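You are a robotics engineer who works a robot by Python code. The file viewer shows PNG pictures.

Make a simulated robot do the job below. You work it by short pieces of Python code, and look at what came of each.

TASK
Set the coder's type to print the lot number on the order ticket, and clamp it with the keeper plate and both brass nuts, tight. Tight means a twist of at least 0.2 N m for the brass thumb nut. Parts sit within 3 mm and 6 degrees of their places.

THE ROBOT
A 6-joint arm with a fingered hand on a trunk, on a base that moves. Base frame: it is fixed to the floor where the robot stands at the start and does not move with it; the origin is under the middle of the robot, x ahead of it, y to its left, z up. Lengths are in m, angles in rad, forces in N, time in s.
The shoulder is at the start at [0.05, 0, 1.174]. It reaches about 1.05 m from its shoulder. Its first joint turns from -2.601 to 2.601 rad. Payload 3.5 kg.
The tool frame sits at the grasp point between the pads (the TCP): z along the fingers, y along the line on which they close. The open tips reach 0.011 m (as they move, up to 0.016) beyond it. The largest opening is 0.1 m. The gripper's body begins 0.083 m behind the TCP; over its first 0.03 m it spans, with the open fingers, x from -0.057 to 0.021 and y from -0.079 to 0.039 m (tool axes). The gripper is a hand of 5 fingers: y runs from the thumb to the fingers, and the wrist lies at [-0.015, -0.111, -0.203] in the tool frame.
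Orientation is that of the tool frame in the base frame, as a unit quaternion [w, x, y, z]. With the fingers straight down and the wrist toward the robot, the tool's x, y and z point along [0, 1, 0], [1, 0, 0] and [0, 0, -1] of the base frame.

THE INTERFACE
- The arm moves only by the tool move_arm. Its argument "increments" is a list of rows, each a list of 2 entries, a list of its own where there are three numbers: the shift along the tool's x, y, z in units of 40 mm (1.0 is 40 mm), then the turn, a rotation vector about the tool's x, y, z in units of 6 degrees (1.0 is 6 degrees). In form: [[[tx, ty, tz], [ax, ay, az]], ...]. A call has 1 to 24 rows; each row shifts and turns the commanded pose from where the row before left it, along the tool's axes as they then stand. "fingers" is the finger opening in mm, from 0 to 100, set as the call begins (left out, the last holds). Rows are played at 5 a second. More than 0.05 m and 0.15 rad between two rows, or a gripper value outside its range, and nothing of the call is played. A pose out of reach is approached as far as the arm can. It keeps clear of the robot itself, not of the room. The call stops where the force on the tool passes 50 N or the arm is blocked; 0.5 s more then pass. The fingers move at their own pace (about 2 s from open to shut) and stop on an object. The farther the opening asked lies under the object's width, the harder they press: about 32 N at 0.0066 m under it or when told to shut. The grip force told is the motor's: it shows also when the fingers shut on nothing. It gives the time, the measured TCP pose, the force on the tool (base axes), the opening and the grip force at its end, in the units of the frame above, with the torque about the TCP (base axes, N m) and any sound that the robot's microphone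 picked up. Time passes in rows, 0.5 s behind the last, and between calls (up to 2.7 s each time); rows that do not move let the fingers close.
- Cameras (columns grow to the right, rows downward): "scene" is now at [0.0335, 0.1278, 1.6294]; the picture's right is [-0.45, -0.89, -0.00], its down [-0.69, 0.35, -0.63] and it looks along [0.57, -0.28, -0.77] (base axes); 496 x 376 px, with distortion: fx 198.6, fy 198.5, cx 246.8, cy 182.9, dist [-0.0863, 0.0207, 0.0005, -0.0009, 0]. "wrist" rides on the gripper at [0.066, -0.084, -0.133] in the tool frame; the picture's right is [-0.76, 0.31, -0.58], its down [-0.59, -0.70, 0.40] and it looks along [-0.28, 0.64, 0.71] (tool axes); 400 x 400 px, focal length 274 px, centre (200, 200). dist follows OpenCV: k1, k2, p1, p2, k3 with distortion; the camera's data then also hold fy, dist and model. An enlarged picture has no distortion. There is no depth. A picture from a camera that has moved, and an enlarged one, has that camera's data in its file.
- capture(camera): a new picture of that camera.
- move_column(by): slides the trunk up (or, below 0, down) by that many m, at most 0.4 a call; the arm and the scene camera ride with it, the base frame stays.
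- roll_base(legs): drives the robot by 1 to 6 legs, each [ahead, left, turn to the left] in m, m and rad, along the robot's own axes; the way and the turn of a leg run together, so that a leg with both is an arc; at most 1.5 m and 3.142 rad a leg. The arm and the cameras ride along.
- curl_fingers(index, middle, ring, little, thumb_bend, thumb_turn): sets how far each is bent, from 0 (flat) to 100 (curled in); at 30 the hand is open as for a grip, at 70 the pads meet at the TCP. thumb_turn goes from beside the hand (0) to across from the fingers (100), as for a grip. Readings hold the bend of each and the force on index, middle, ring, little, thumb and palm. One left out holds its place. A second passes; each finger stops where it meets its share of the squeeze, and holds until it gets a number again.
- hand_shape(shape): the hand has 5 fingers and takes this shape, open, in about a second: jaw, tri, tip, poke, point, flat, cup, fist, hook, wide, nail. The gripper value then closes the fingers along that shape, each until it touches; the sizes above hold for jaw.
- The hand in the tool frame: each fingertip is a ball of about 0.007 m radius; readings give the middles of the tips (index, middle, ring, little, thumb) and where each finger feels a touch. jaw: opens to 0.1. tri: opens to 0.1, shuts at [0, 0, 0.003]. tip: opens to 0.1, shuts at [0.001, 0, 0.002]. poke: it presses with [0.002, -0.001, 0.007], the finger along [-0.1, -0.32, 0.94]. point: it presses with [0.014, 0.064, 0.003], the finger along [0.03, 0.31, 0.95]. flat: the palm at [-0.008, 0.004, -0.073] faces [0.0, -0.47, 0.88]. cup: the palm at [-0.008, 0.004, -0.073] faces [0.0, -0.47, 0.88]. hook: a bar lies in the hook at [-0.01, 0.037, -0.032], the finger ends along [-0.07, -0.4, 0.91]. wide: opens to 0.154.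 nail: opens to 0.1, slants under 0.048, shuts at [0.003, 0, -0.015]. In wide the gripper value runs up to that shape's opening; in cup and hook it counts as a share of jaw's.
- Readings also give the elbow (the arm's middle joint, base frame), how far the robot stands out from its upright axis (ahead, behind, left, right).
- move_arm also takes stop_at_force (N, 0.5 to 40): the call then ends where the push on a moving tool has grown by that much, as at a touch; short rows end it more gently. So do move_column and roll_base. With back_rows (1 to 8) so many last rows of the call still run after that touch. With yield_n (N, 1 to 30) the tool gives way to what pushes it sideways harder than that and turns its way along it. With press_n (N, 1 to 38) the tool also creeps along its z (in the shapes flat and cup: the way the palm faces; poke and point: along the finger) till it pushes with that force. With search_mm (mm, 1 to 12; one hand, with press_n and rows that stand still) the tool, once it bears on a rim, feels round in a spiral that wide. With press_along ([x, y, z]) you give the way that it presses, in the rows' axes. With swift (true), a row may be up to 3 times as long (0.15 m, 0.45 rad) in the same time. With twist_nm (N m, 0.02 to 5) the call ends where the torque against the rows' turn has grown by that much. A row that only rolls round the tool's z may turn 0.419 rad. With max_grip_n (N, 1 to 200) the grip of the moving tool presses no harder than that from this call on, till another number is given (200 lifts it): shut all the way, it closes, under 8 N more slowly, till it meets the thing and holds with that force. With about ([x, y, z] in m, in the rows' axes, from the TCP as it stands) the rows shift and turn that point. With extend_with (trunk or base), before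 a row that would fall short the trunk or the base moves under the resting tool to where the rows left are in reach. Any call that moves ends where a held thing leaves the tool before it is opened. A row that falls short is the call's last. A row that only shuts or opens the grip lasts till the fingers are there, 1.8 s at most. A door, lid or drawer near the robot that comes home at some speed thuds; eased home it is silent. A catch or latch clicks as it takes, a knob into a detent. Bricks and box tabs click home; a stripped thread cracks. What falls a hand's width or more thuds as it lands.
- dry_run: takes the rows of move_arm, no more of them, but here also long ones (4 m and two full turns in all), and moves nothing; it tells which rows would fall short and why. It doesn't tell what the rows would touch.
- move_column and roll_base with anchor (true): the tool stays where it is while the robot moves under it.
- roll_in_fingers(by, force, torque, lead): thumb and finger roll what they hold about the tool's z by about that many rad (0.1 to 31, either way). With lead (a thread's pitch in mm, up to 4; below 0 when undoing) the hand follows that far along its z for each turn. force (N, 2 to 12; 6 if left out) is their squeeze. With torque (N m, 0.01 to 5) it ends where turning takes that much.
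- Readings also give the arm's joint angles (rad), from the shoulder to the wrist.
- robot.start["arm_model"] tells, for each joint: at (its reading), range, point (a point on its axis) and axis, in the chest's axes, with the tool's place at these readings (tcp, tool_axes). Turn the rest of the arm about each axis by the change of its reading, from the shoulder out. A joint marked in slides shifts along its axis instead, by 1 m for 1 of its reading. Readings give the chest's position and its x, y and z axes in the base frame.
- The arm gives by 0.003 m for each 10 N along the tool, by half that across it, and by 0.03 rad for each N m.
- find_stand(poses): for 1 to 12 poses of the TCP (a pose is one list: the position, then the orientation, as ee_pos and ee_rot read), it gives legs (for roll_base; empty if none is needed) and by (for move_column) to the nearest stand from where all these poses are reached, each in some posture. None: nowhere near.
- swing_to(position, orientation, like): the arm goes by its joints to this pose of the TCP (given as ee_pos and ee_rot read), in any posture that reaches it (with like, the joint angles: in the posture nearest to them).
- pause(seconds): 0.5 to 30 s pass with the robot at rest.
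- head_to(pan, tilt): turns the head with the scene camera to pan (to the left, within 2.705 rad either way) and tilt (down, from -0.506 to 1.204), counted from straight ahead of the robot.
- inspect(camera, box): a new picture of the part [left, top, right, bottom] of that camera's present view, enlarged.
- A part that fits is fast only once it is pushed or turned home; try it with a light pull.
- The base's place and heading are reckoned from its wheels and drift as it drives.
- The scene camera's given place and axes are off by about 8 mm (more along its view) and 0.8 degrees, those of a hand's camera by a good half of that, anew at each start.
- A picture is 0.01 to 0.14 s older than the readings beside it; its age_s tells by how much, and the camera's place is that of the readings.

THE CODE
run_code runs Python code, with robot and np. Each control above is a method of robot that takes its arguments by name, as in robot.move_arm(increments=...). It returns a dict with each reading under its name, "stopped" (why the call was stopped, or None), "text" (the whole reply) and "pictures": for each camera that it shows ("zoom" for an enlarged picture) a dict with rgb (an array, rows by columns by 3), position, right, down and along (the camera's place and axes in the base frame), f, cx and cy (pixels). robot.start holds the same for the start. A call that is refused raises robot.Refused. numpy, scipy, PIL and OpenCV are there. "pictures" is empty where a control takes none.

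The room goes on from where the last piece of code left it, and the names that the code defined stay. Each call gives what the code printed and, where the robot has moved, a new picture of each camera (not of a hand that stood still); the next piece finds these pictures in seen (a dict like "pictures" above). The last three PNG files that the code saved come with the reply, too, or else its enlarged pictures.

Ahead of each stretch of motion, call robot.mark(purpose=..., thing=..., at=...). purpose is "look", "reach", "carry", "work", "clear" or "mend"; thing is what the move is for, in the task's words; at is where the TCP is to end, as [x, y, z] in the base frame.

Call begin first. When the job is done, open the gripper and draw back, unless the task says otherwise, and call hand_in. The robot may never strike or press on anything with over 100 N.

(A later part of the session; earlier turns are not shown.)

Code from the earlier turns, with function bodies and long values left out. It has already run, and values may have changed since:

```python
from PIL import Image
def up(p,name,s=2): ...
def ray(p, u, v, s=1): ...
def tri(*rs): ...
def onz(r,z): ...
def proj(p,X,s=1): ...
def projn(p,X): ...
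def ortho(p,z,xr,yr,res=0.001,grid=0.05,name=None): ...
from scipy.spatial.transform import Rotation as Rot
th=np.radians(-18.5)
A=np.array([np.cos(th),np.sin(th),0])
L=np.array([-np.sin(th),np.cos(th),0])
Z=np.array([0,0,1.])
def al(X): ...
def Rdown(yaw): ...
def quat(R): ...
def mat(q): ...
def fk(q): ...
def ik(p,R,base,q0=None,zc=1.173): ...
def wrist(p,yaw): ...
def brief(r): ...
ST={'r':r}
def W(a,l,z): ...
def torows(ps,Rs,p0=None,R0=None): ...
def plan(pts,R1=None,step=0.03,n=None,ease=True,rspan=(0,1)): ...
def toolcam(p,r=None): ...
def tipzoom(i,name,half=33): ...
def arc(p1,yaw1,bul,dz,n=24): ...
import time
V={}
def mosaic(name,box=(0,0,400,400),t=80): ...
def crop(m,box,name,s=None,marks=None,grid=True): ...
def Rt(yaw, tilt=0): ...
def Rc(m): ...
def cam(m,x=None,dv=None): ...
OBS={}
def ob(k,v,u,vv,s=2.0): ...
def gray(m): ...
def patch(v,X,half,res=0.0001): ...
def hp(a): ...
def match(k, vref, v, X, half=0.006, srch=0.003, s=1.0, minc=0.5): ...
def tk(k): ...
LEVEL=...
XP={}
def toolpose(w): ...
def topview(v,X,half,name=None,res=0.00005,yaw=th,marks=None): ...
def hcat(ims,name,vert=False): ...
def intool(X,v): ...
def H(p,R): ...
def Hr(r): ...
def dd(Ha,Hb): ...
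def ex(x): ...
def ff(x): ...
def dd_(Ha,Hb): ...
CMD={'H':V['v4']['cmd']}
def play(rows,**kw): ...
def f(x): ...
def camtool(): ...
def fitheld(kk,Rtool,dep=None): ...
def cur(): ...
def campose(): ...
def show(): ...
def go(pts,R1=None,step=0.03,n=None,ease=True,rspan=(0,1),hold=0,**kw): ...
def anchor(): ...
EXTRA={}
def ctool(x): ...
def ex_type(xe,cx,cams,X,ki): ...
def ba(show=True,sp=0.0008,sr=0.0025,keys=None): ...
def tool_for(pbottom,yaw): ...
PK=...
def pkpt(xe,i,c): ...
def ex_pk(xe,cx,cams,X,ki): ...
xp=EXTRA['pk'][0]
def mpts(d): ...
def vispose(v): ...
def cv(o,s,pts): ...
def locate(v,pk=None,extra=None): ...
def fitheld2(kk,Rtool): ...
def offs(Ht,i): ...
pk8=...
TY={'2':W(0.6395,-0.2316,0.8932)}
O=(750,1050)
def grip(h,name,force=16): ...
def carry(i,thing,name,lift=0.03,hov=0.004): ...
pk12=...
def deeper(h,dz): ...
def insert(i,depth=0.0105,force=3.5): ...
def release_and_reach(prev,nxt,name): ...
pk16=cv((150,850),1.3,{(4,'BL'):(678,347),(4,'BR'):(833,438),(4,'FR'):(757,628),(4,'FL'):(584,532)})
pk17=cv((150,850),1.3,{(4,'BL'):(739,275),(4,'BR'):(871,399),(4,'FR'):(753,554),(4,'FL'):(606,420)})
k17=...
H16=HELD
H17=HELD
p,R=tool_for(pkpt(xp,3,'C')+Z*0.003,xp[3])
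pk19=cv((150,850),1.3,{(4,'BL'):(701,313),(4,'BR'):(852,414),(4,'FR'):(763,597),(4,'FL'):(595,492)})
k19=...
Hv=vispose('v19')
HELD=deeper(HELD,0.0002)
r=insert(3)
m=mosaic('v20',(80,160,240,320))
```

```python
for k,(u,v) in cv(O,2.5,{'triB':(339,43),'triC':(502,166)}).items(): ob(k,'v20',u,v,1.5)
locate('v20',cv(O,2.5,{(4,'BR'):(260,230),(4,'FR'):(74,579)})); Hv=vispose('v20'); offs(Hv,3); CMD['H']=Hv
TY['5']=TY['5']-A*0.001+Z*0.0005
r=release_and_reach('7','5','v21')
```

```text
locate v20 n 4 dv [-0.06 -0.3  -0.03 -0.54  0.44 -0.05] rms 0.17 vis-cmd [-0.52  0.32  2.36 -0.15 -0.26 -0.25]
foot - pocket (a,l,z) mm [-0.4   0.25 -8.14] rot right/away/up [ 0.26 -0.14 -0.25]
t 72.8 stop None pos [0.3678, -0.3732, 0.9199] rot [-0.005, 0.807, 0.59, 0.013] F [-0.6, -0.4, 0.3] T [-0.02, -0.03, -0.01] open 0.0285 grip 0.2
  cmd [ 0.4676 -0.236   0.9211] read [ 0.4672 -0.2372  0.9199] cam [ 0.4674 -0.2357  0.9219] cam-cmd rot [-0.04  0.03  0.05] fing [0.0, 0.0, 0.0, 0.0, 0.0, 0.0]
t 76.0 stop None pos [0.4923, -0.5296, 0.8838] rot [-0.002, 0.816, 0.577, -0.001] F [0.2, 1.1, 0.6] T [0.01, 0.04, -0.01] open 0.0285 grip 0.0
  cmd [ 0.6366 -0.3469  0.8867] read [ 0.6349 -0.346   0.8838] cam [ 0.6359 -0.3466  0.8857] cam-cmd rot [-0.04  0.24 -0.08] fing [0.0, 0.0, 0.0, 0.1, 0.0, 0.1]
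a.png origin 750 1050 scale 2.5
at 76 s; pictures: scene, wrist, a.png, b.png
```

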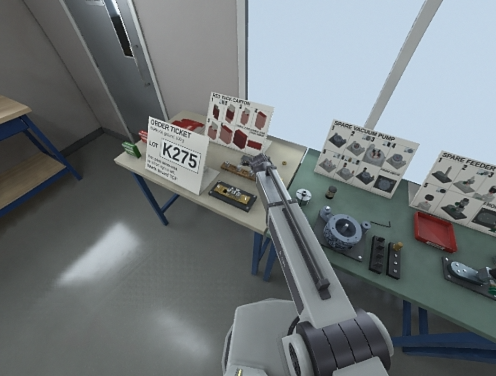

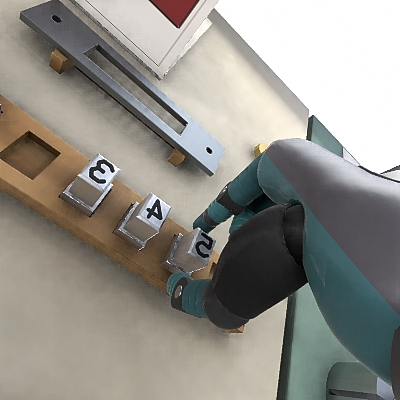

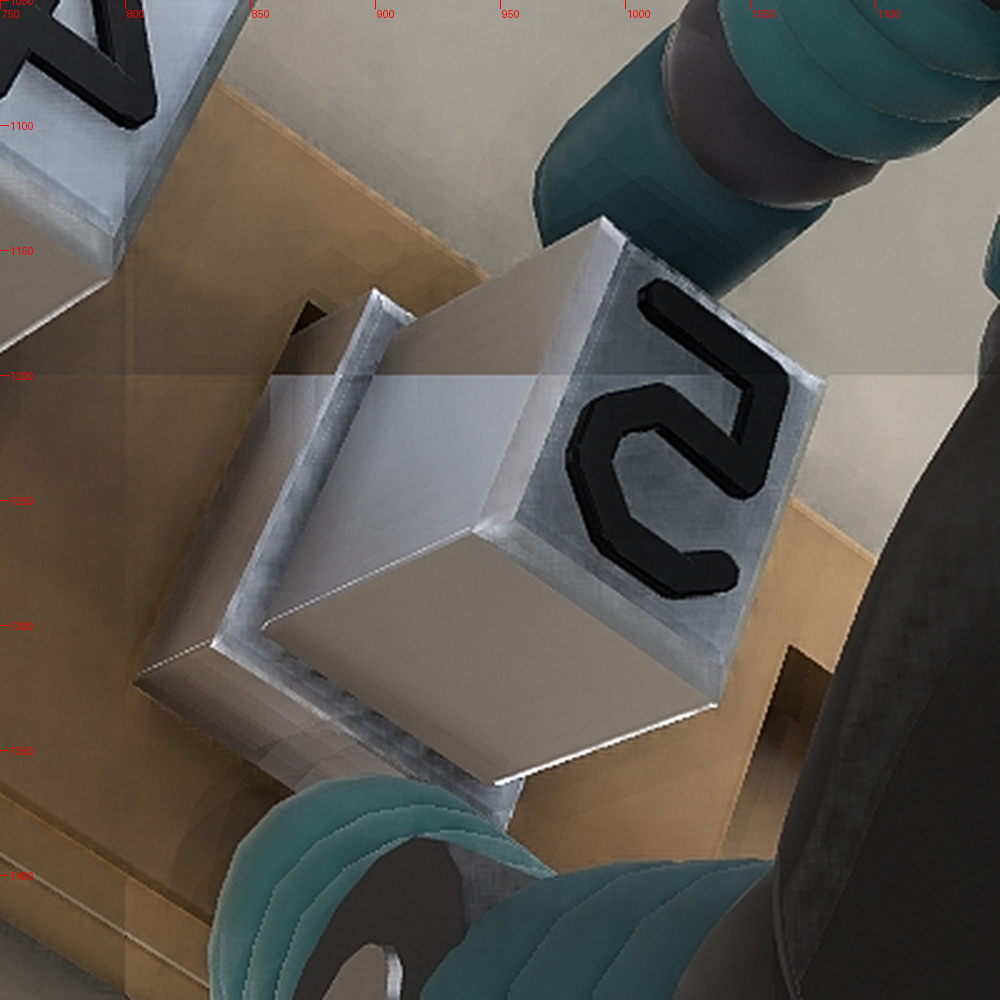

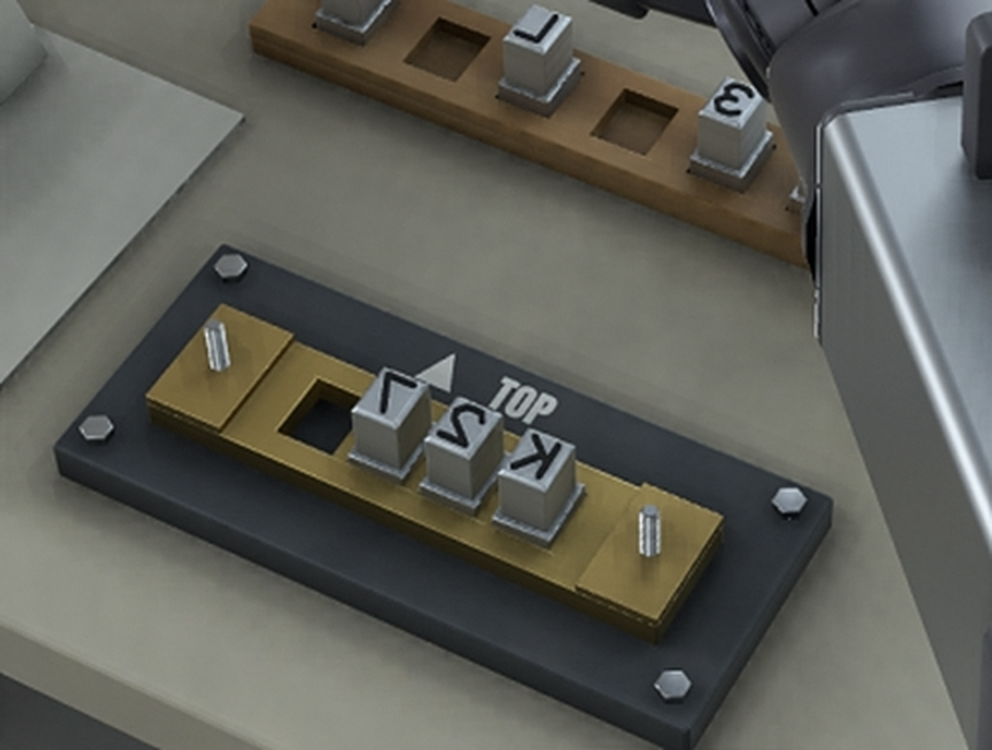

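```python
cm=V['v21']['cmd']; m=mosaic('v21',(0,0,320,320)); m['cmd']=cm
k21=cv(O,2.5,{'tBL':(603,215),'tBR':(827,381),'tFR':(718,706),'tFL':(472,529),'bFL':(263,625),'bFR':(496,785),'fBL':(374,287),'fFL':(211,643)})
h=fitheld2(k21,cur()[1])
if np.abs(h['p'][:2]).max()<0.003:
    h['p'][1]-=0.0005
    robot.mark(purpose='reach',thing='type 5',at=cur()[0].tolist()); r=grip(h,'v22',force=8)
crop(V['v21'],(100,0,1200,950),'b.png',s=1)
```

```text
top in tool [ 0.3   0.06 -8.89] rot right/away/up [ 0.4  -0.35 -1.07] rms 0.77 sd [0.24 0.3  0.48 0.29 0.3  0.27]
shift [-0.2667 -0.3522  0.    ]
t 78.2 stop None pos [0.4936, -0.5311, 0.8834] rot [-0.002, 0.816, 0.577, -0.001] F [-0.3, 0.1, -0.4] T [0.02, -0.01, 0.01] open 0.0137 grip 7.8
  cmd [ 0.6362 -0.3472  0.8867] read [ 0.6366 -0.347   0.8834] cam [ 0.6367 -0.3477  0.8855] cam-cmd rot [-0.02  0.23 -0.06] fing [8.0, 0.0, 0.0, 0.1, 8.0, 0.1]
[[0.0004, 0.0146, 0.0032], [-0.0073, -0.0158, -0.0464], [-0.0235, -0.0191, -0.0535], [-0.0323, -0.0166, -0.0622], [-0.0006, -0.0158, 0.0035]] [[0.001, 0.0097, 0.0031], None, None, None, [-0.0003, -0.01, 0.003]]
a.png origin 750 1050 scale 2.5
b.png origin 100 0 scale 1
at 78 s; pictures: scene, wrist, a.png, b.png
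```

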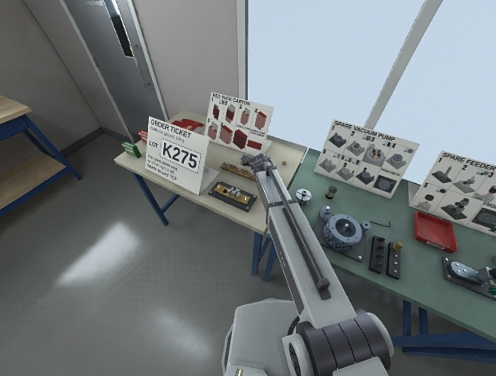

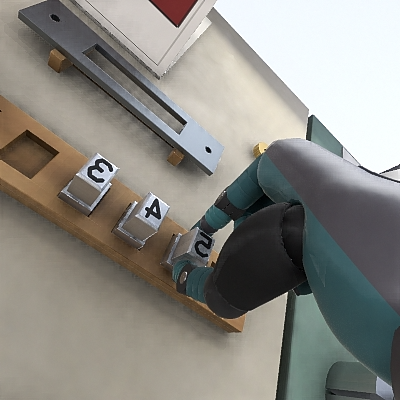

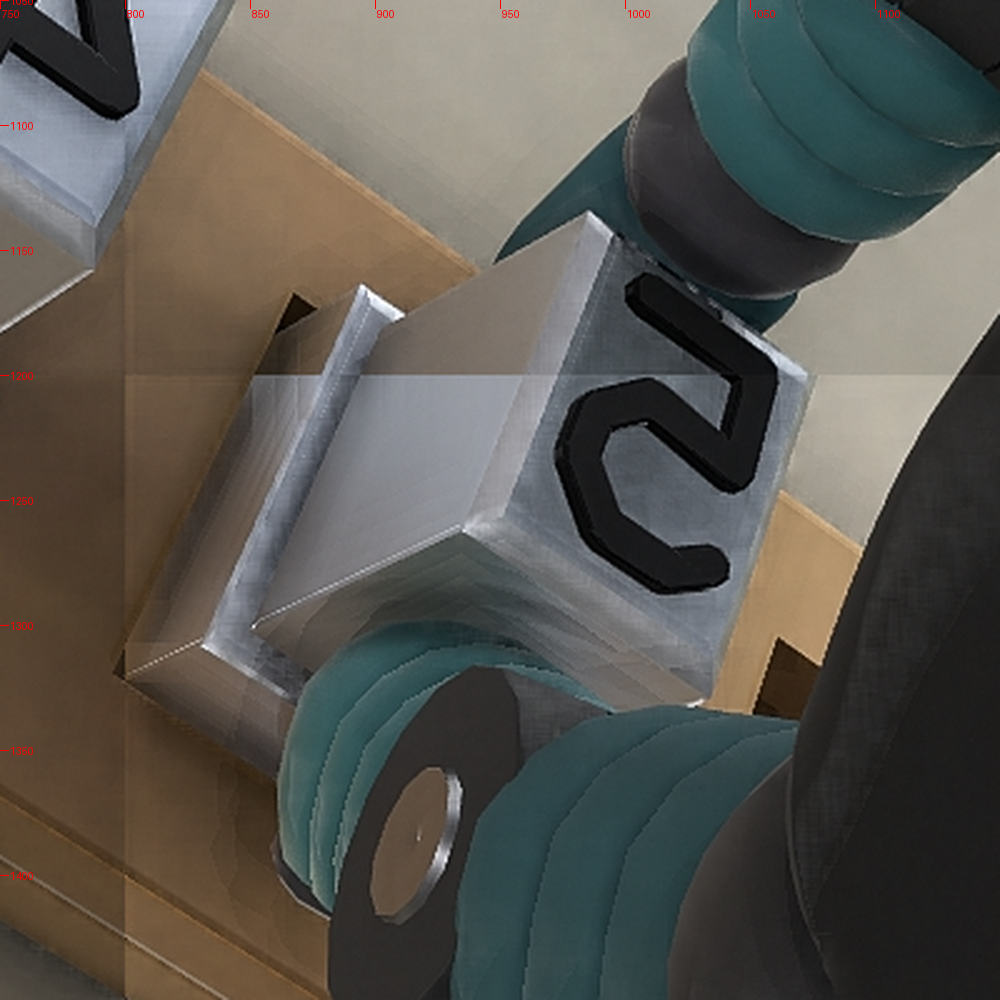

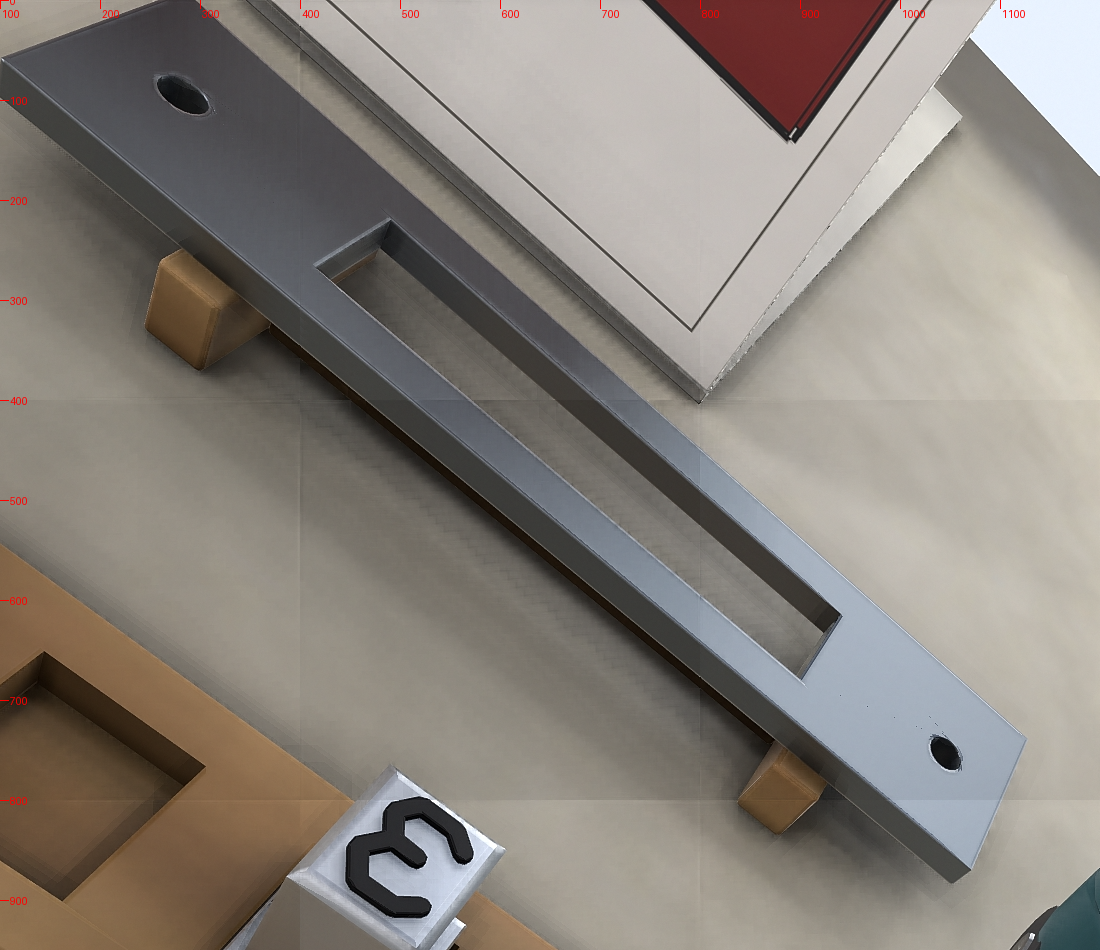

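```python
k22=cv(O,2.5,{'tBL':(589,210),'tBR':(815,375),'tFR':(708,703),'tFL':(462,527),'bFL':(253,627),'fBL':(362,284),'fFL':(202,644)})
HELD=fitheld2(k22,cur()[1])
anchor(); r=carry(4,'type 5','v23',lift=0.048,hov=0.003)
crop(V['v23'],(350,850,1150,1450),'b.png',s=1.3)
```

```text
top in tool [ 0.93 -0.1  -8.8 ] rot right/away/up [ 0.24 -0.34 -0.5 ] rms 0.76 sd [0.25 0.33 0.52 0.32 0.34 0.29]
t 83.0 stop None pos [0.3784, -0.3476, 0.9049] rot [-0.004, 0.817, 0.576, 0.001] F [0.6, 0.6, 0.1] T [-0.02, 0.01, 0.0] open 0.0137 grip 7.9
  cmd [ 0.4694 -0.2095  0.9044] read [ 0.4691 -0.2096  0.9049] cam [ 0.4689 -0.2096  0.9051] cam-cmd rot [0.1  0.1  0.35] fing [8.0, 0.1, 0.0, 0.0, 8.1, 0.0]
[[0.0004, 0.0146, 0.0032], [-0.0076, -0.0162, -0.0488], [-0.0233, -0.0194, -0.0533], [-0.0316, -0.0168, -0.0629], [0.0016, -0.0146, 0.0033]] [[0.0009, 0.0102, 0.0025], None, None, None, [0.0007, -0.0102, 0.0026]]
a.png origin 750 1050 scale 2.5
b.png origin 150 850 scale 1.3
b.png origin 350 850 scale 1.3
at 83 s; pictures: scene, wrist, a.png, b.png
```

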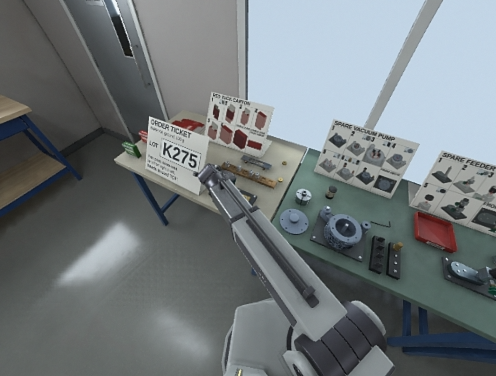

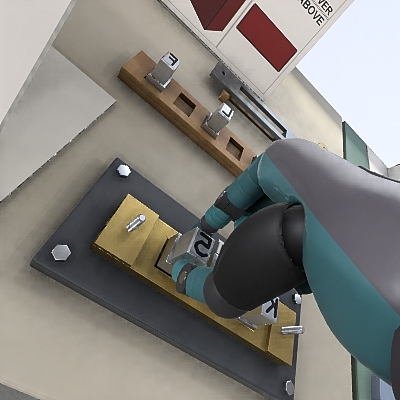

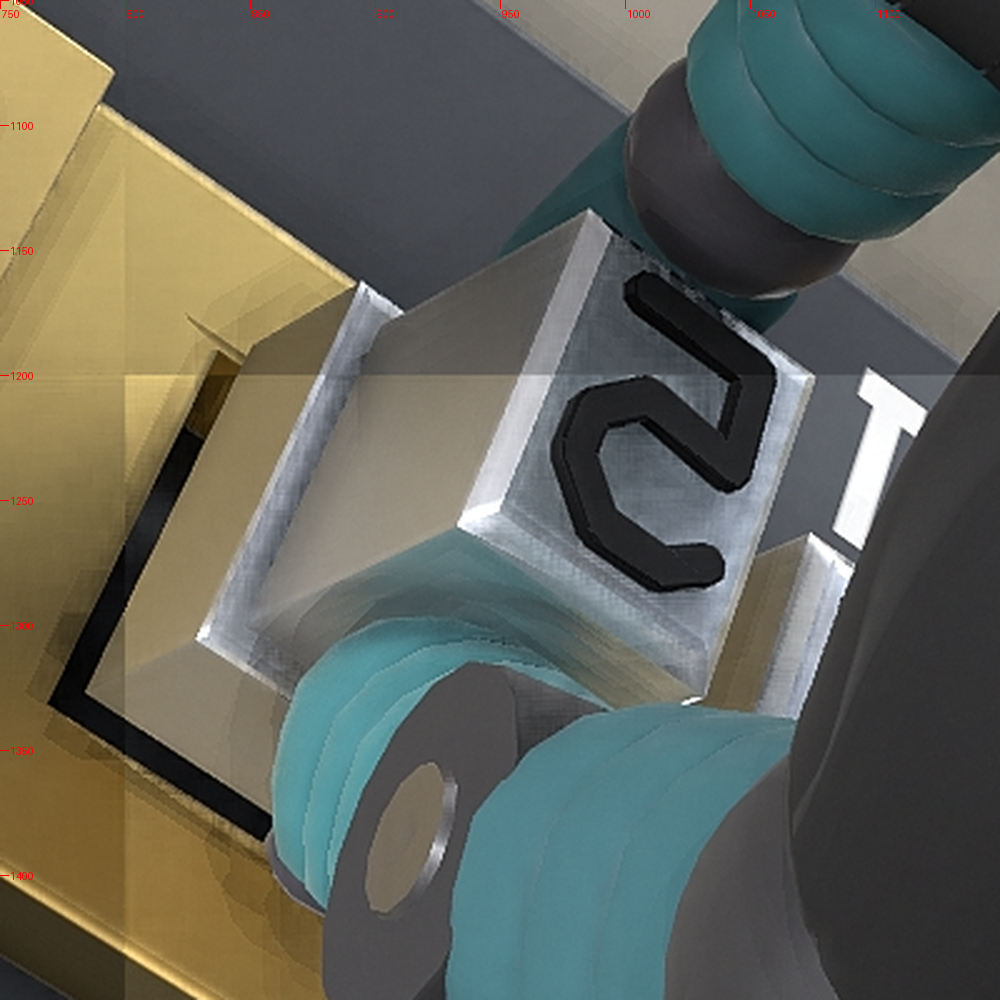

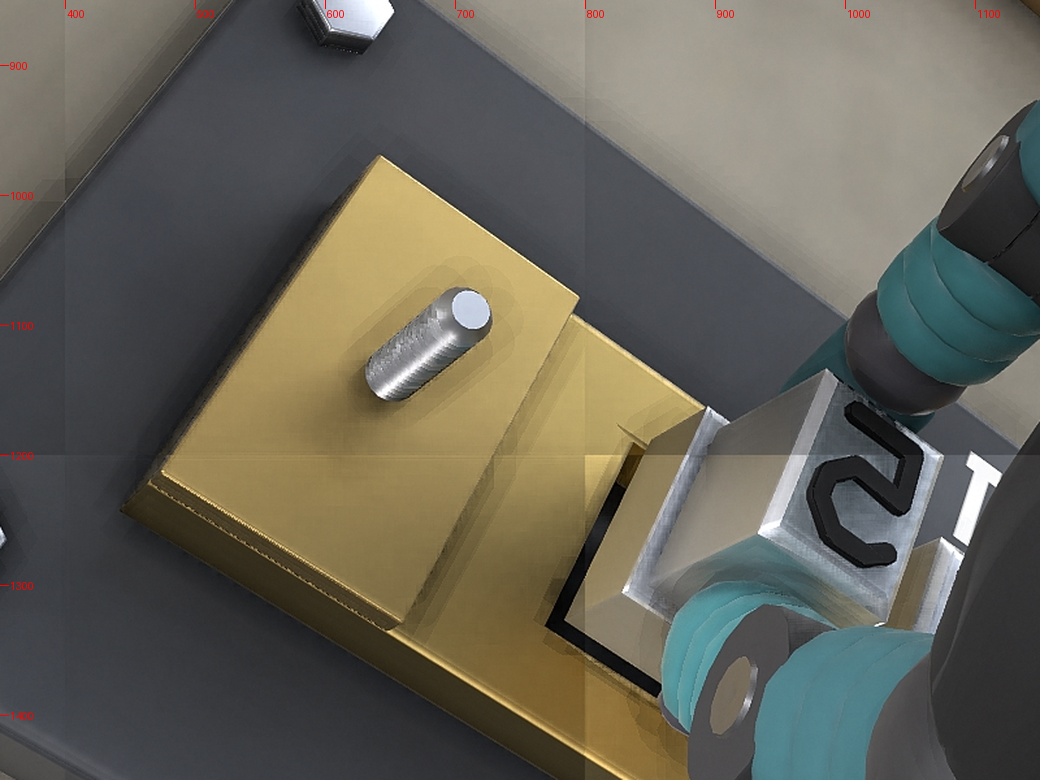

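```python
for v,o,pts in (('v16',(150,850),{'studL':(464,188),'padFL':(137,380),'padFR':(417,529)}),('v17',(150,850),{'studL':(561,52),'padFL':(227,169),'padFR':(449,369)}),('v19',(150,850),{'studL':(496,140),'padFL':(163,311),'padFR':(433,476)})):
    for k,(u,vv) in cv(o,1.3,pts).items(): ob(k,v,u,vv,1.5)
ob('studL','v1',52,63.5,1.5)
X,e=tri(*[ray(cam(V[v]),*uv[:2]) for v,uv in OBS['studL'].items()]); XP['studL']=X; print(al(X),e)
for k in ('padFL','padFR'):
    Xs=np.array([onz(ray(cam(V[v]),*uv[:2]),XP['padBL'][2]) for v,uv in OBS[k].items()]); XP[k]=Xs.mean(0); print(k,al(XP[k]),Xs.std(0))
for k,(u,vv) in cv((350,850),1.3,{'studL':(471,310),'padFL':(162,470),'padFR':(403,621),'padBL':(381,155),'padBR':(579,297)}).items(): ob(k,'v23',u,vv,2)
locate('v23',cv(O,2.5,{(4,'BL'):(220,350),(4,'FL'):(48,702)}))
k23=cv(O,2.5,{'tBL':(589,208),'tBR':(816,375),'tFR':(704,700),'tFL':(457,524),'bFL':(247,621),'fBL':(361,280),'fFL':(196,637),'gFL':(85,692),'gBL':(251,346)})
Hv=vispose('v23'); Hold=HELD; HELD=fitheld2(k23,Hv[:3,:3]); offs(Hv,4)
CMD['H']=Hv; HELD=deeper(HELD,0.0002)
robot.mark(purpose='carry',thing='type 5',at=(cur()[0]-Z*0.012).tolist())
r=insert(4); print(r['fingertips'])
m=mosaic('v24',(80,160,240,320)); m['cmd']=CMD['H']
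crop(m,(750,1050,1150,1450),'a.png',s=2.5)
```

```text
[ 0.47   -0.1695  0.9006] [0.0002, 0.0001, 0.0, 0.0001]
padFL [ 0.4486 -0.1552  0.8804] [0.     0.0002 0.    ]
padFR [ 0.4481 -0.183   0.8804] [0.0001 0.0002 0.    ]
locate v23 n 7 dv [-0.12  0.03  0.35 -0.29 -0.04 -0.12] rms 0.29 vis-cmd [-0.6  -0.22  1.09  0.08  0.09  0.34]
top in tool [ 1.33 -0.38 -9.25] rot right/away/up [ 0.04  0.1  -1.25] rms 0.52 sd [0.23 0.3  0.48 0.22 0.24 0.25]
foot - pocket (a,l,z) mm [-0.83  0.23  4.55] rot right/away/up [ 0.04  0.11 -0.25]
t 85.0 stop None pos [0.3778, -0.3476, 0.892] rot [-0.004, 0.817, 0.577, 0.001] F [0.6, -0.3, 2.3] T [0.04, -0.03, -0.02] open 0.0145 grip 8.1
  cmd [ 0.4696 -0.2098  0.8906] read [ 0.4686 -0.2098  0.892 ] cam [ 0.4698 -0.21    0.8925] cam-cmd rot [ 0.09 -0.14 -0.26] fing [9.2, 0.1, 0.0, 0.1, 8.6, 0.0]
rim level tcp z 0.9011321695573598
[[0.0004, 0.0146, 0.0032], [-0.0076, -0.0155, -0.0485], [-0.0234, -0.0194, -0.0547], [-0.0316, -0.0168, -0.0629], [-0.0001, -0.0151, 0.0031]]
a.png origin 750 1050 scale 2.5
at 85 s; pictures: scene, wrist, a.png
```

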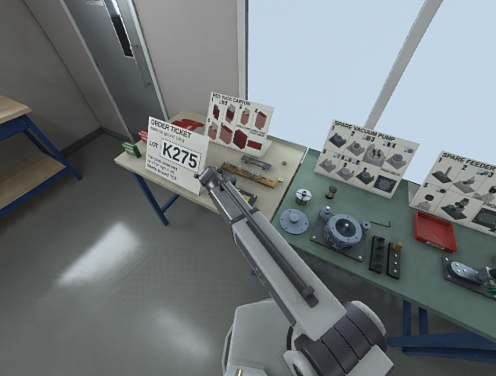

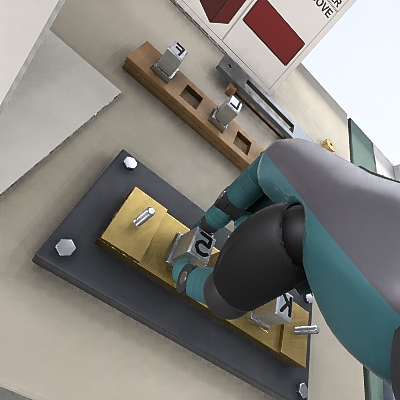

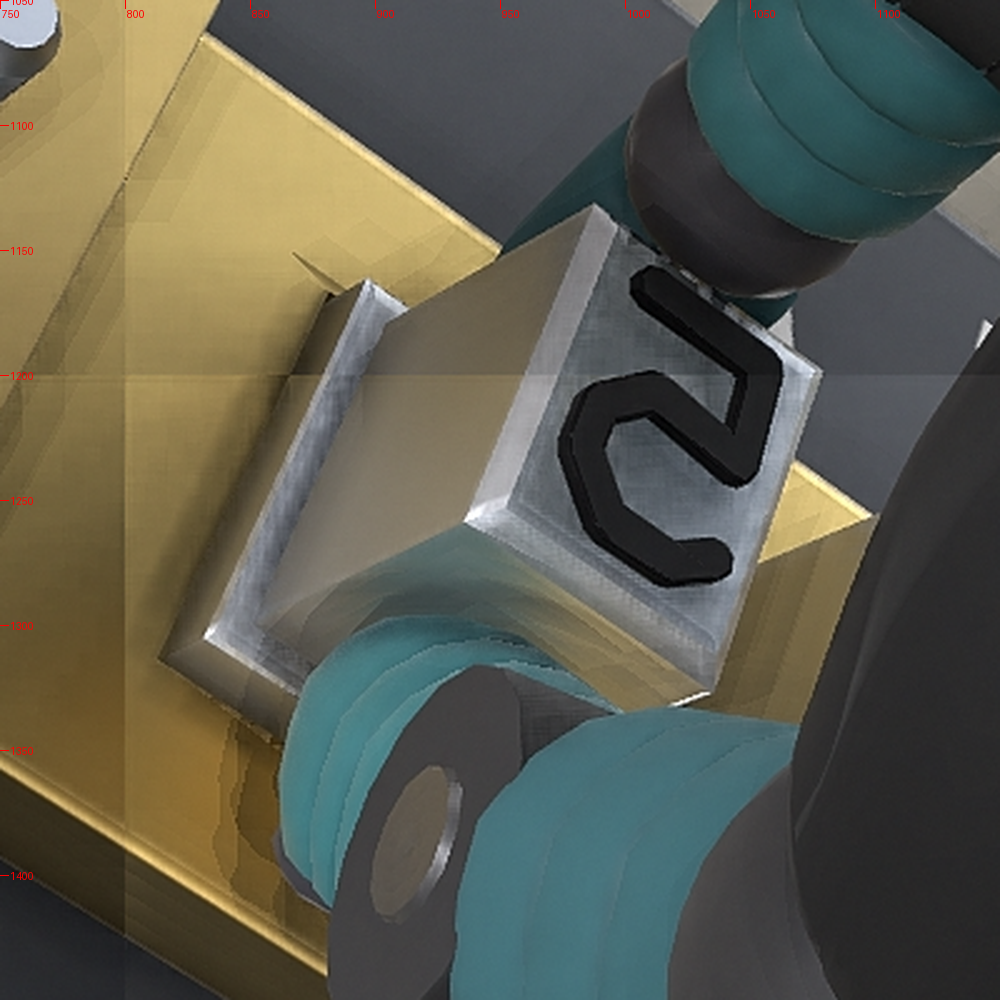

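```python
cm=V['v24']['cmd']; m=mosaic('v24',(0,80,400,400)); m['cmd']=cm
for v in('v14','v21'): print(v,match('4','v6',v,XP['4'],half=.005,srch=0.005))
for k,(u,vv) in {'holeL':(283,95),'holeR':(1046,752),'winFL':(415,266),'winBL':(490,221),'winBR':(942,616),'winFR':(901,679),'plBR':(1126,740),'plFR':(1072,869),'plFL':(102,60)}.items(): ob(k,'v21',u,vv,2)
for k,(u,vv) in {'holeR':(883,631),'winBR':(774,488),'winFR':(722,546),'plBR':(978,626),'plFR':(903,746),'nut2':(1220,671)}.items(): ob(k,'v14',u,vv,2)
crop(V['v24'],(1200,1400,1750,1950),'a.png',s=1.8)
crop(V['v24'],(950,200,1750,900),'b.png',s=1.2)
crop(V['v7'],(650,400,1350,950),'c.png',s=1.4)
```

```text
v14 (array([-0.0016, -0.0002,  0.    ]), np.float32(0.7742879))
v21 (array([-0.0011, -0.0008,  0.    ]), np.float32(0.8443381))
a.png origin 1200 1400 scale 1.8
b.png origin 950 200 scale 1.2
c.png origin 650 400 scale 1.4
at 85 s; pictures: a.png, b.png, c.png
```

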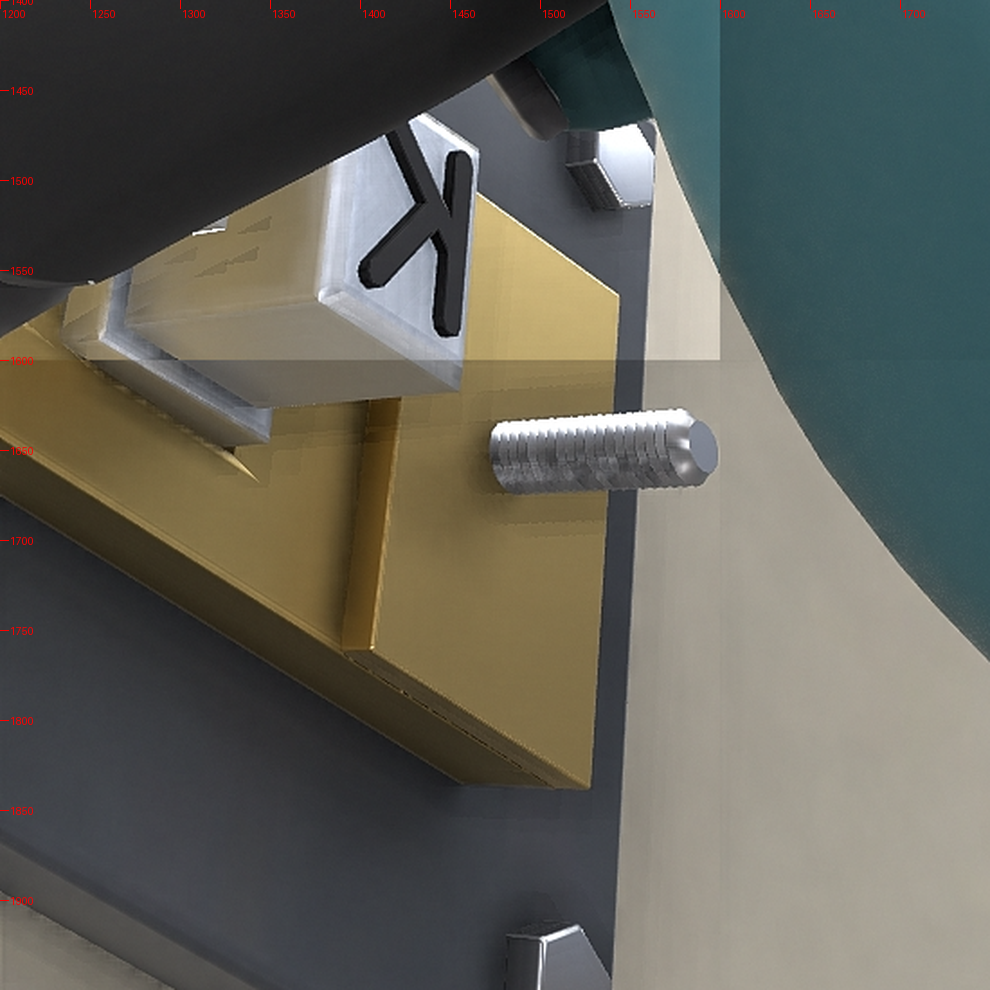

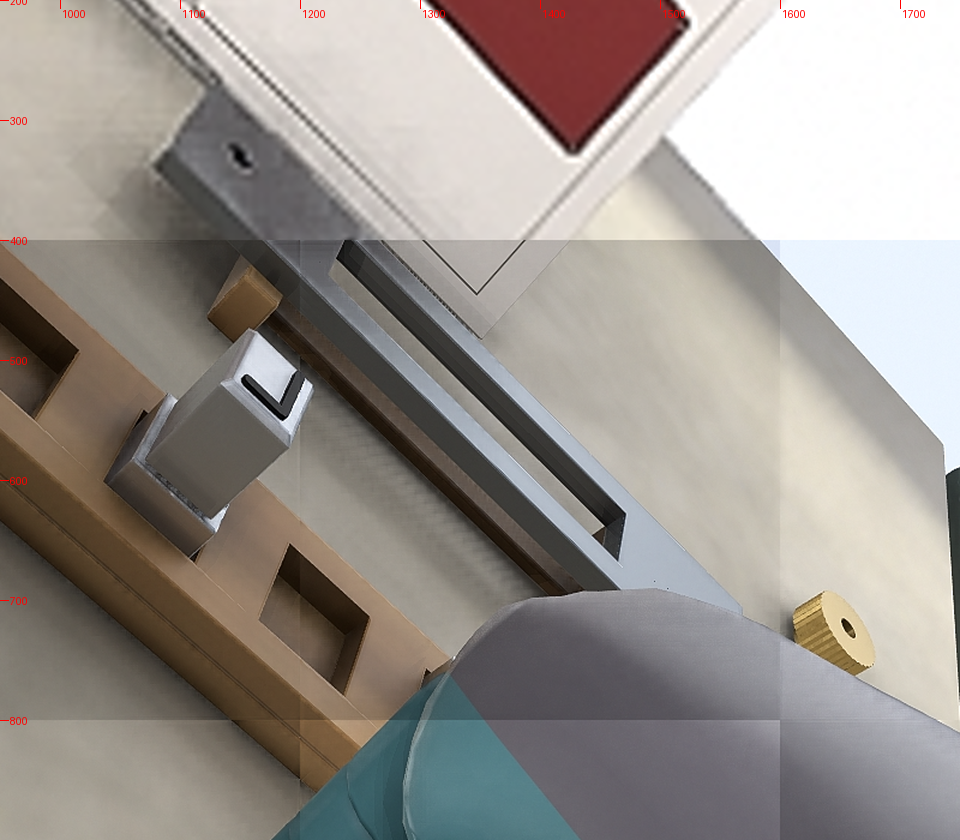

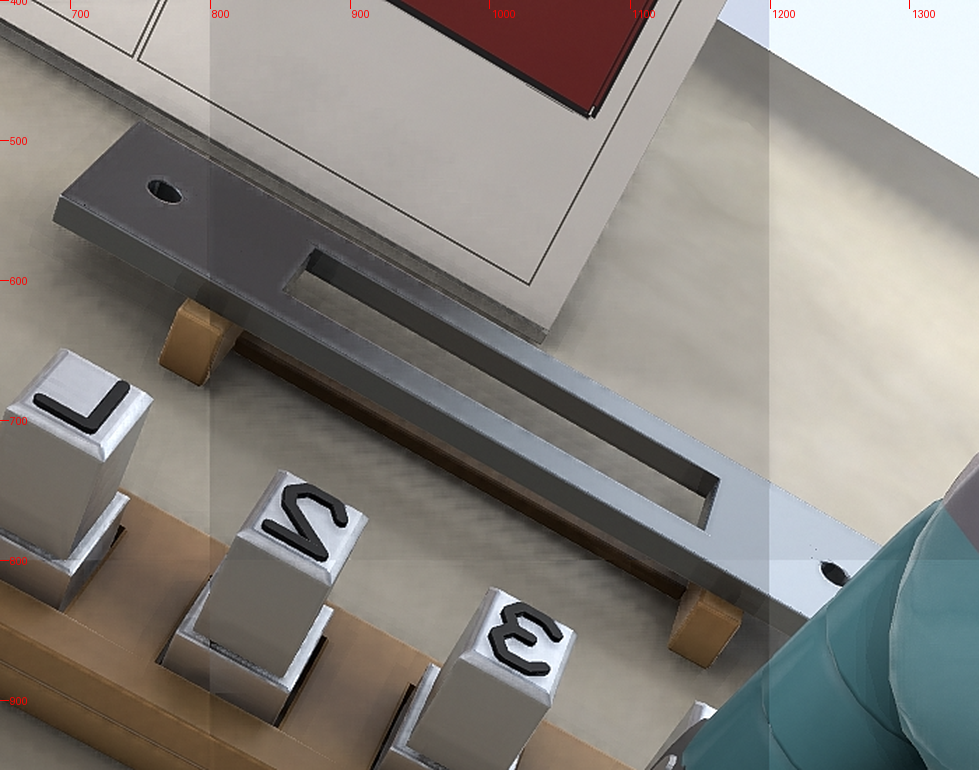

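```python
def obs(v,o,s,pts,sig=2):
    for k,(u,vv) in cv(o,s,pts).items(): ob(k,v,u,vv,sig)
obs('v7',(650,400),1.4,{'holeL':(165,191),'holeR':(835,573),'winFL':(284,291),'winBL':(316,249),'winBR':(719,479),'winFR':(705,529),'plFL':(60,197),'plBL':(139,122)})
obs('v7',(480,1480),1.6,{'studR':(1060,484),'padRBR':(1119,349)},1.5)
obs('v24',(1200,1400),1.8,{'studR':(703,445),'padRBR':(619,296)},1.5)
obs('v24',(950,200),1.2,{'nut2':(848,627),'winBR':(626,516),'winFR':(618,561)})
print(match('L','v7','v24',XP['L'],half=.005,srch=0.004))
PK.update({'v8':pk8,'v12':pk12,'v16':pk16,'v17':pk17,'v19':pk19,'v23':cv(O,2.5,{(4,'BL'):(220,350),(4,'FL'):(48,702)}),'v24':cv(O,2.5,{(4,'FL'):(159,659),(4,'BL'):(328,293)})})
LEVEL[3]+=['padFL','padFR','padRBR']; LEVEL[4]+=['winBR','winFR','plBR','plFR']; LEVEL.append(['studL','studR'])
OBS['bBR'].pop('v2'); OBS['plFL'].pop('v3')
t0=time.time(); ba(keys=('holeL','holeR','winFL','winBL','winBR','winFR','plFL','plBL','plBR','plFR','studL','studR','nut2','padBL','padRBR','tri','K')); print(time.time()-t0)
xp=EXTRA['pk'][0]; print(al(xp[:3]),np.degrees(xp[3]),xp[4:]*1000, EXTRA['type'][0][4:9]*1000)
print(np.linalg.norm(XP['holeL']-XP['holeR']),np.linalg.norm(XP['studL']-XP['studR']))
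Image.new('RGB',(8,8)).save('a.png')
```

```text
(array([ 0.0015, -0.0011,  0.    ]), np.float32(0.9052316))
v1 dv [-0.27  0.18  0.39  0.73 -0.57  0.29] rms px 0.79 worst rackFL 2.6
v12 dv [-0.01 -0.13 -0.34  0.09  0.29  0.13] rms px 0.07 worst tri 0.1
v13 dv [-0.02 -0.25  0.1  -0.6  -0.06 -0.14] rms px 0.11 worst tri 0.1
v14 dv [ 0.24  0.13  0.49 -0.05 -0.91 -0.2 ] rms px 0.45 worst plFR 0.9
v16 dv [ 0.85  0.1  -0.96  1.07 -0.51  0.71] rms px 0.48 worst padFR 1.1
v17 dv [-0.48 -0.01  0.73 -0.76 -0.28 -1.23] rms px 0.31 worst triC 0.6
v19 dv [ 0.07 -0.08 -0.04 -0.04 -0.44  0.05] rms px 0.4 worst padFR 1.1
v2 dv [-0.04 -0.17  0.49  0.59 -0.44  0.32] rms px 1.08 worst rackFL 5.0
v20 dv [-0.11 -0.09 -0.   -0.16  0.19 -0.2 ] rms px 0.1 worst triC 0.1
v21 dv [ 0.57  0.17 -0.32  1.13  0.1   0.93] rms px 0.64 worst winFL 1.4
v23 dv [-0.1   0.15  0.36 -0.05 -0.04  0.12] rms px 0.42 worst padBR 0.9
v24 dv [-0.11  0.67 -0.3  -0.79  1.02  1.07] rms px 0.85 worst winBR 2.5
v3 dv [ 0.09  0.5   0.06  1.36  1.31 -0.71] rms px 0.63 worst sheet 2.0
v4 dv [-0.27 -0.5   0.23 -3.3   0.09 -0.5 ] rms px 1.31 worst plFL 4.5
v6 dv [-0.12 -0.51 -0.96  0.82  0.55  0.33] rms px 0.7 worst plFL 1.8
v7 dv [-0.18  0.36  0.19  1.2  -0.45  0.01] rms px 0.59 worst winBL 1.5
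v8 dv [ 0.06  0.19 -0.52  0.63  0.52  0.06] rms px 0.19 worst TOP 0.3
v9 dv [-0.07 -0.74  0.22 -1.36 -0.18 -0.89] rms px 0.17 worst TOP 0.3
tip [ 4.6454 -0.2615]
tip [-4.624   0.7889]
type rms 0.64 max 2.1
pk rms 0.44 max 2.8
cost 54.09155840929134 cam shift (tool axes) mm [  3.3897  -7.1227 -11.0688] own [  1.6262  -1.4005 -13.4215] sd [0.6527 0.7776 1.031 ] rot deg [-0.2989  0.1535 -0.0596] [0.1274 0.1206 0.1142]
K [ 0.6412 -0.1557  0.8957]
holeL [ 0.7456 -0.1747  0.8708]
plBL [ 0.7654 -0.1616  0.8707]
plFL [ 0.7259 -0.1603  0.8705]
tri [ 0.5073 -0.2272  0.8674]
padBL [ 0.492  -0.1557  0.8809]
winFL [ 0.7343 -0.2046  0.8708]
winBL [ 0.7556 -0.2049  0.8707]
studL [ 0.4698 -0.1689  0.9012]
holeR [ 0.7425 -0.3308  0.8707]
winBR [ 0.7532 -0.3015  0.8707]
winFR [ 0.7325 -0.3011  0.8707]
plBR [ 0.7615 -0.3451  0.8707]
plFR [ 0.7222 -0.3443  0.8707]
nut2 [ 0.8195 -0.4009  0.8629]
studR [ 0.4666 -0.3249  0.901 ]
padRBR [ 0.4881 -0.3392  0.8808]
18.784918785095215
[ 0.4682 -0.2469  0.8772] -1.1848003334873198 [25.9953 20.7583 24.5635] [15.8396 19.8966 20.5094 20.1232 23.7867]
0.1561891577716901 0.15599958673393596
at 85 s; pictures: a.png
```

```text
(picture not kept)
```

```python
DIM=EXTRA['type'][0][4:9].copy()
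c21=cam(V['v21']); o_,d_=ray(c21,1053,883); t=((XP['plFR']-o_)[:2]@d_[:2])/(d_[:2]@d_[:2]); PT=XP['plFR'][2]-(o_+t*d_)[2]; print('thickness',PT)
CMD['H']=vispose('v24'); pc,Rc_=cur()
robot.mark(purpose='clear',thing='type 5',at=(pc+Z*0.03).tolist())
r=play(torows([pc]*2+[pc+Z*0.004,pc+Z*0.014,pc+Z*0.028],[Rc_]*5),fingers=54); show()
PLc=(XP['holeL']+XP['holeR'])/2; dv_=XP['holeL']-XP['holeR']; PLyaw=-np.arctan2(dv_@A,dv_@L); print(al(PLc),np.degrees(PLyaw))
Rp=Rdown(th+PLyaw); pg=PLc+Z*0.0025-L*0.0005
robot.mark(purpose='reach',thing='keeper plate',at=pg.tolist())
pc,_=cur()
r=go([W(0.51,-0.228,0.93),W(0.62,-0.248,0.935),W(0.715,-0.253,0.925),pg+Z*0.022,pg],Rp,step=0.024,rspan=(0,0.75)); print(r['fingertips'])
m=mosaic('v25',(0,80,320,400)); m['cmd']=CMD['H']
crop(m,(300,700,1500,1700),'a.png',s=0.9)
yy=robot.inspect(camera='scene',box=[205,165,267,212])['pictures']['zoom']; up(yy,'b.png')
```

```text
thickness 0.005492254609932079
t 87.6 stop None pos [0.3786, -0.3461, 0.9181] rot [-0.004, 0.817, 0.576, 0.001] F [0.1, 0.2, -0.3] T [0.02, -0.01, -0.02] open 0.0582 grip 0.0
  cmd [ 0.4695 -0.2095  0.9202] read [ 0.4689 -0.2081  0.9181] cam [ 0.4692 -0.2106  0.9182] cam-cmd rot [0.03 0.13 0.04] fing [0.1, 0.1, 0.1, 0.0, 0.0, 0.1]
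[ 0.744  -0.2527  0.8707] -1.1372027686827675
t 91.6 stop None pos [0.6261, -0.476, 0.8701] rot [-0.002, 0.817, 0.577, -0.002] F [-1.3, -0.3, -0.5] T [0.0, 0.0, 0.02] open 0.0582 grip 0.1
  cmd [ 0.744  -0.2532  0.8732] read [ 0.7448 -0.2527  0.8701] cam [ 0.7442 -0.2518  0.8713] cam-cmd rot [-0.03  0.26  0.08] fing [0.0, 0.0, 0.1, 0.0, 0.0, 0.0]
[[-0.0001, 0.0341, 0.0038], [-0.0083, -0.0116, -0.0323], [-0.0235, -0.0173, -0.0406], [-0.0327, -0.0166, -0.049], [0.0004, -0.035, 0.0028]]
a.png origin 300 700 scale 0.9
at 92 s; pictures: scene, wrist, a.png, b.png
```

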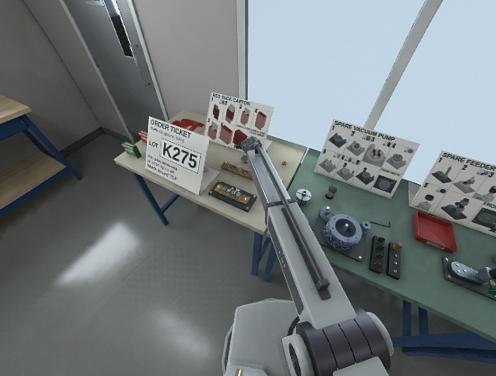

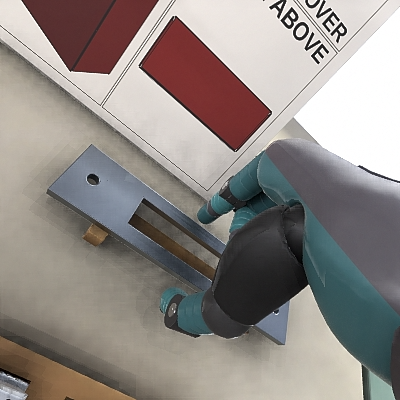

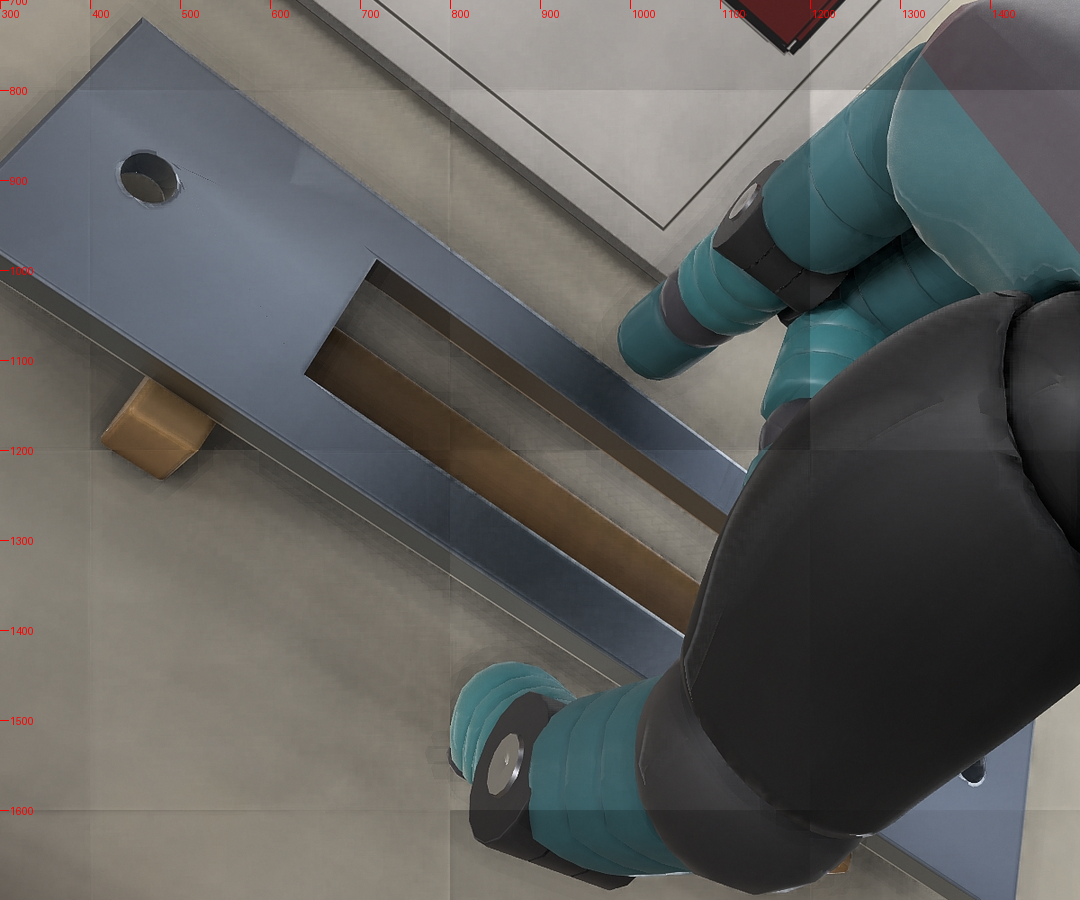

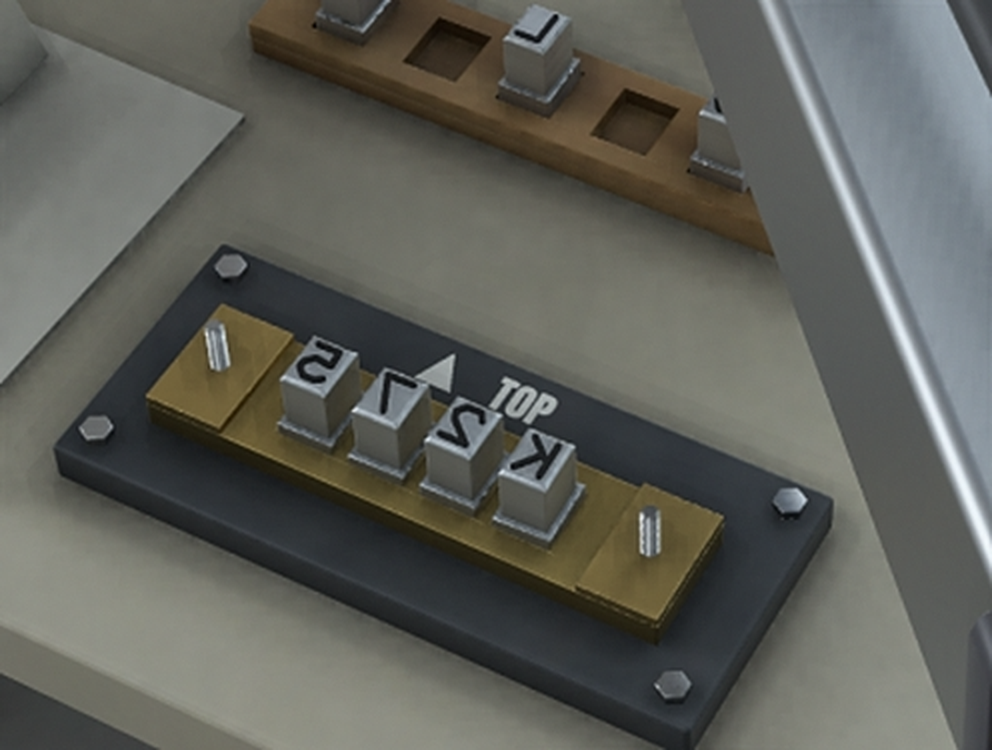

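```python
def platecrops(m): crop(m,(180,660,780,1180),'a.png',s=1.6); crop(m,(1150,1430,1550,1800),'b.png',s=1.6)
platecrops(m)
```

```text
a.png origin 180 660 scale 1.6
b.png origin 1150 1430 scale 1.6
at 92 s; pictures: a.png, b.png
```

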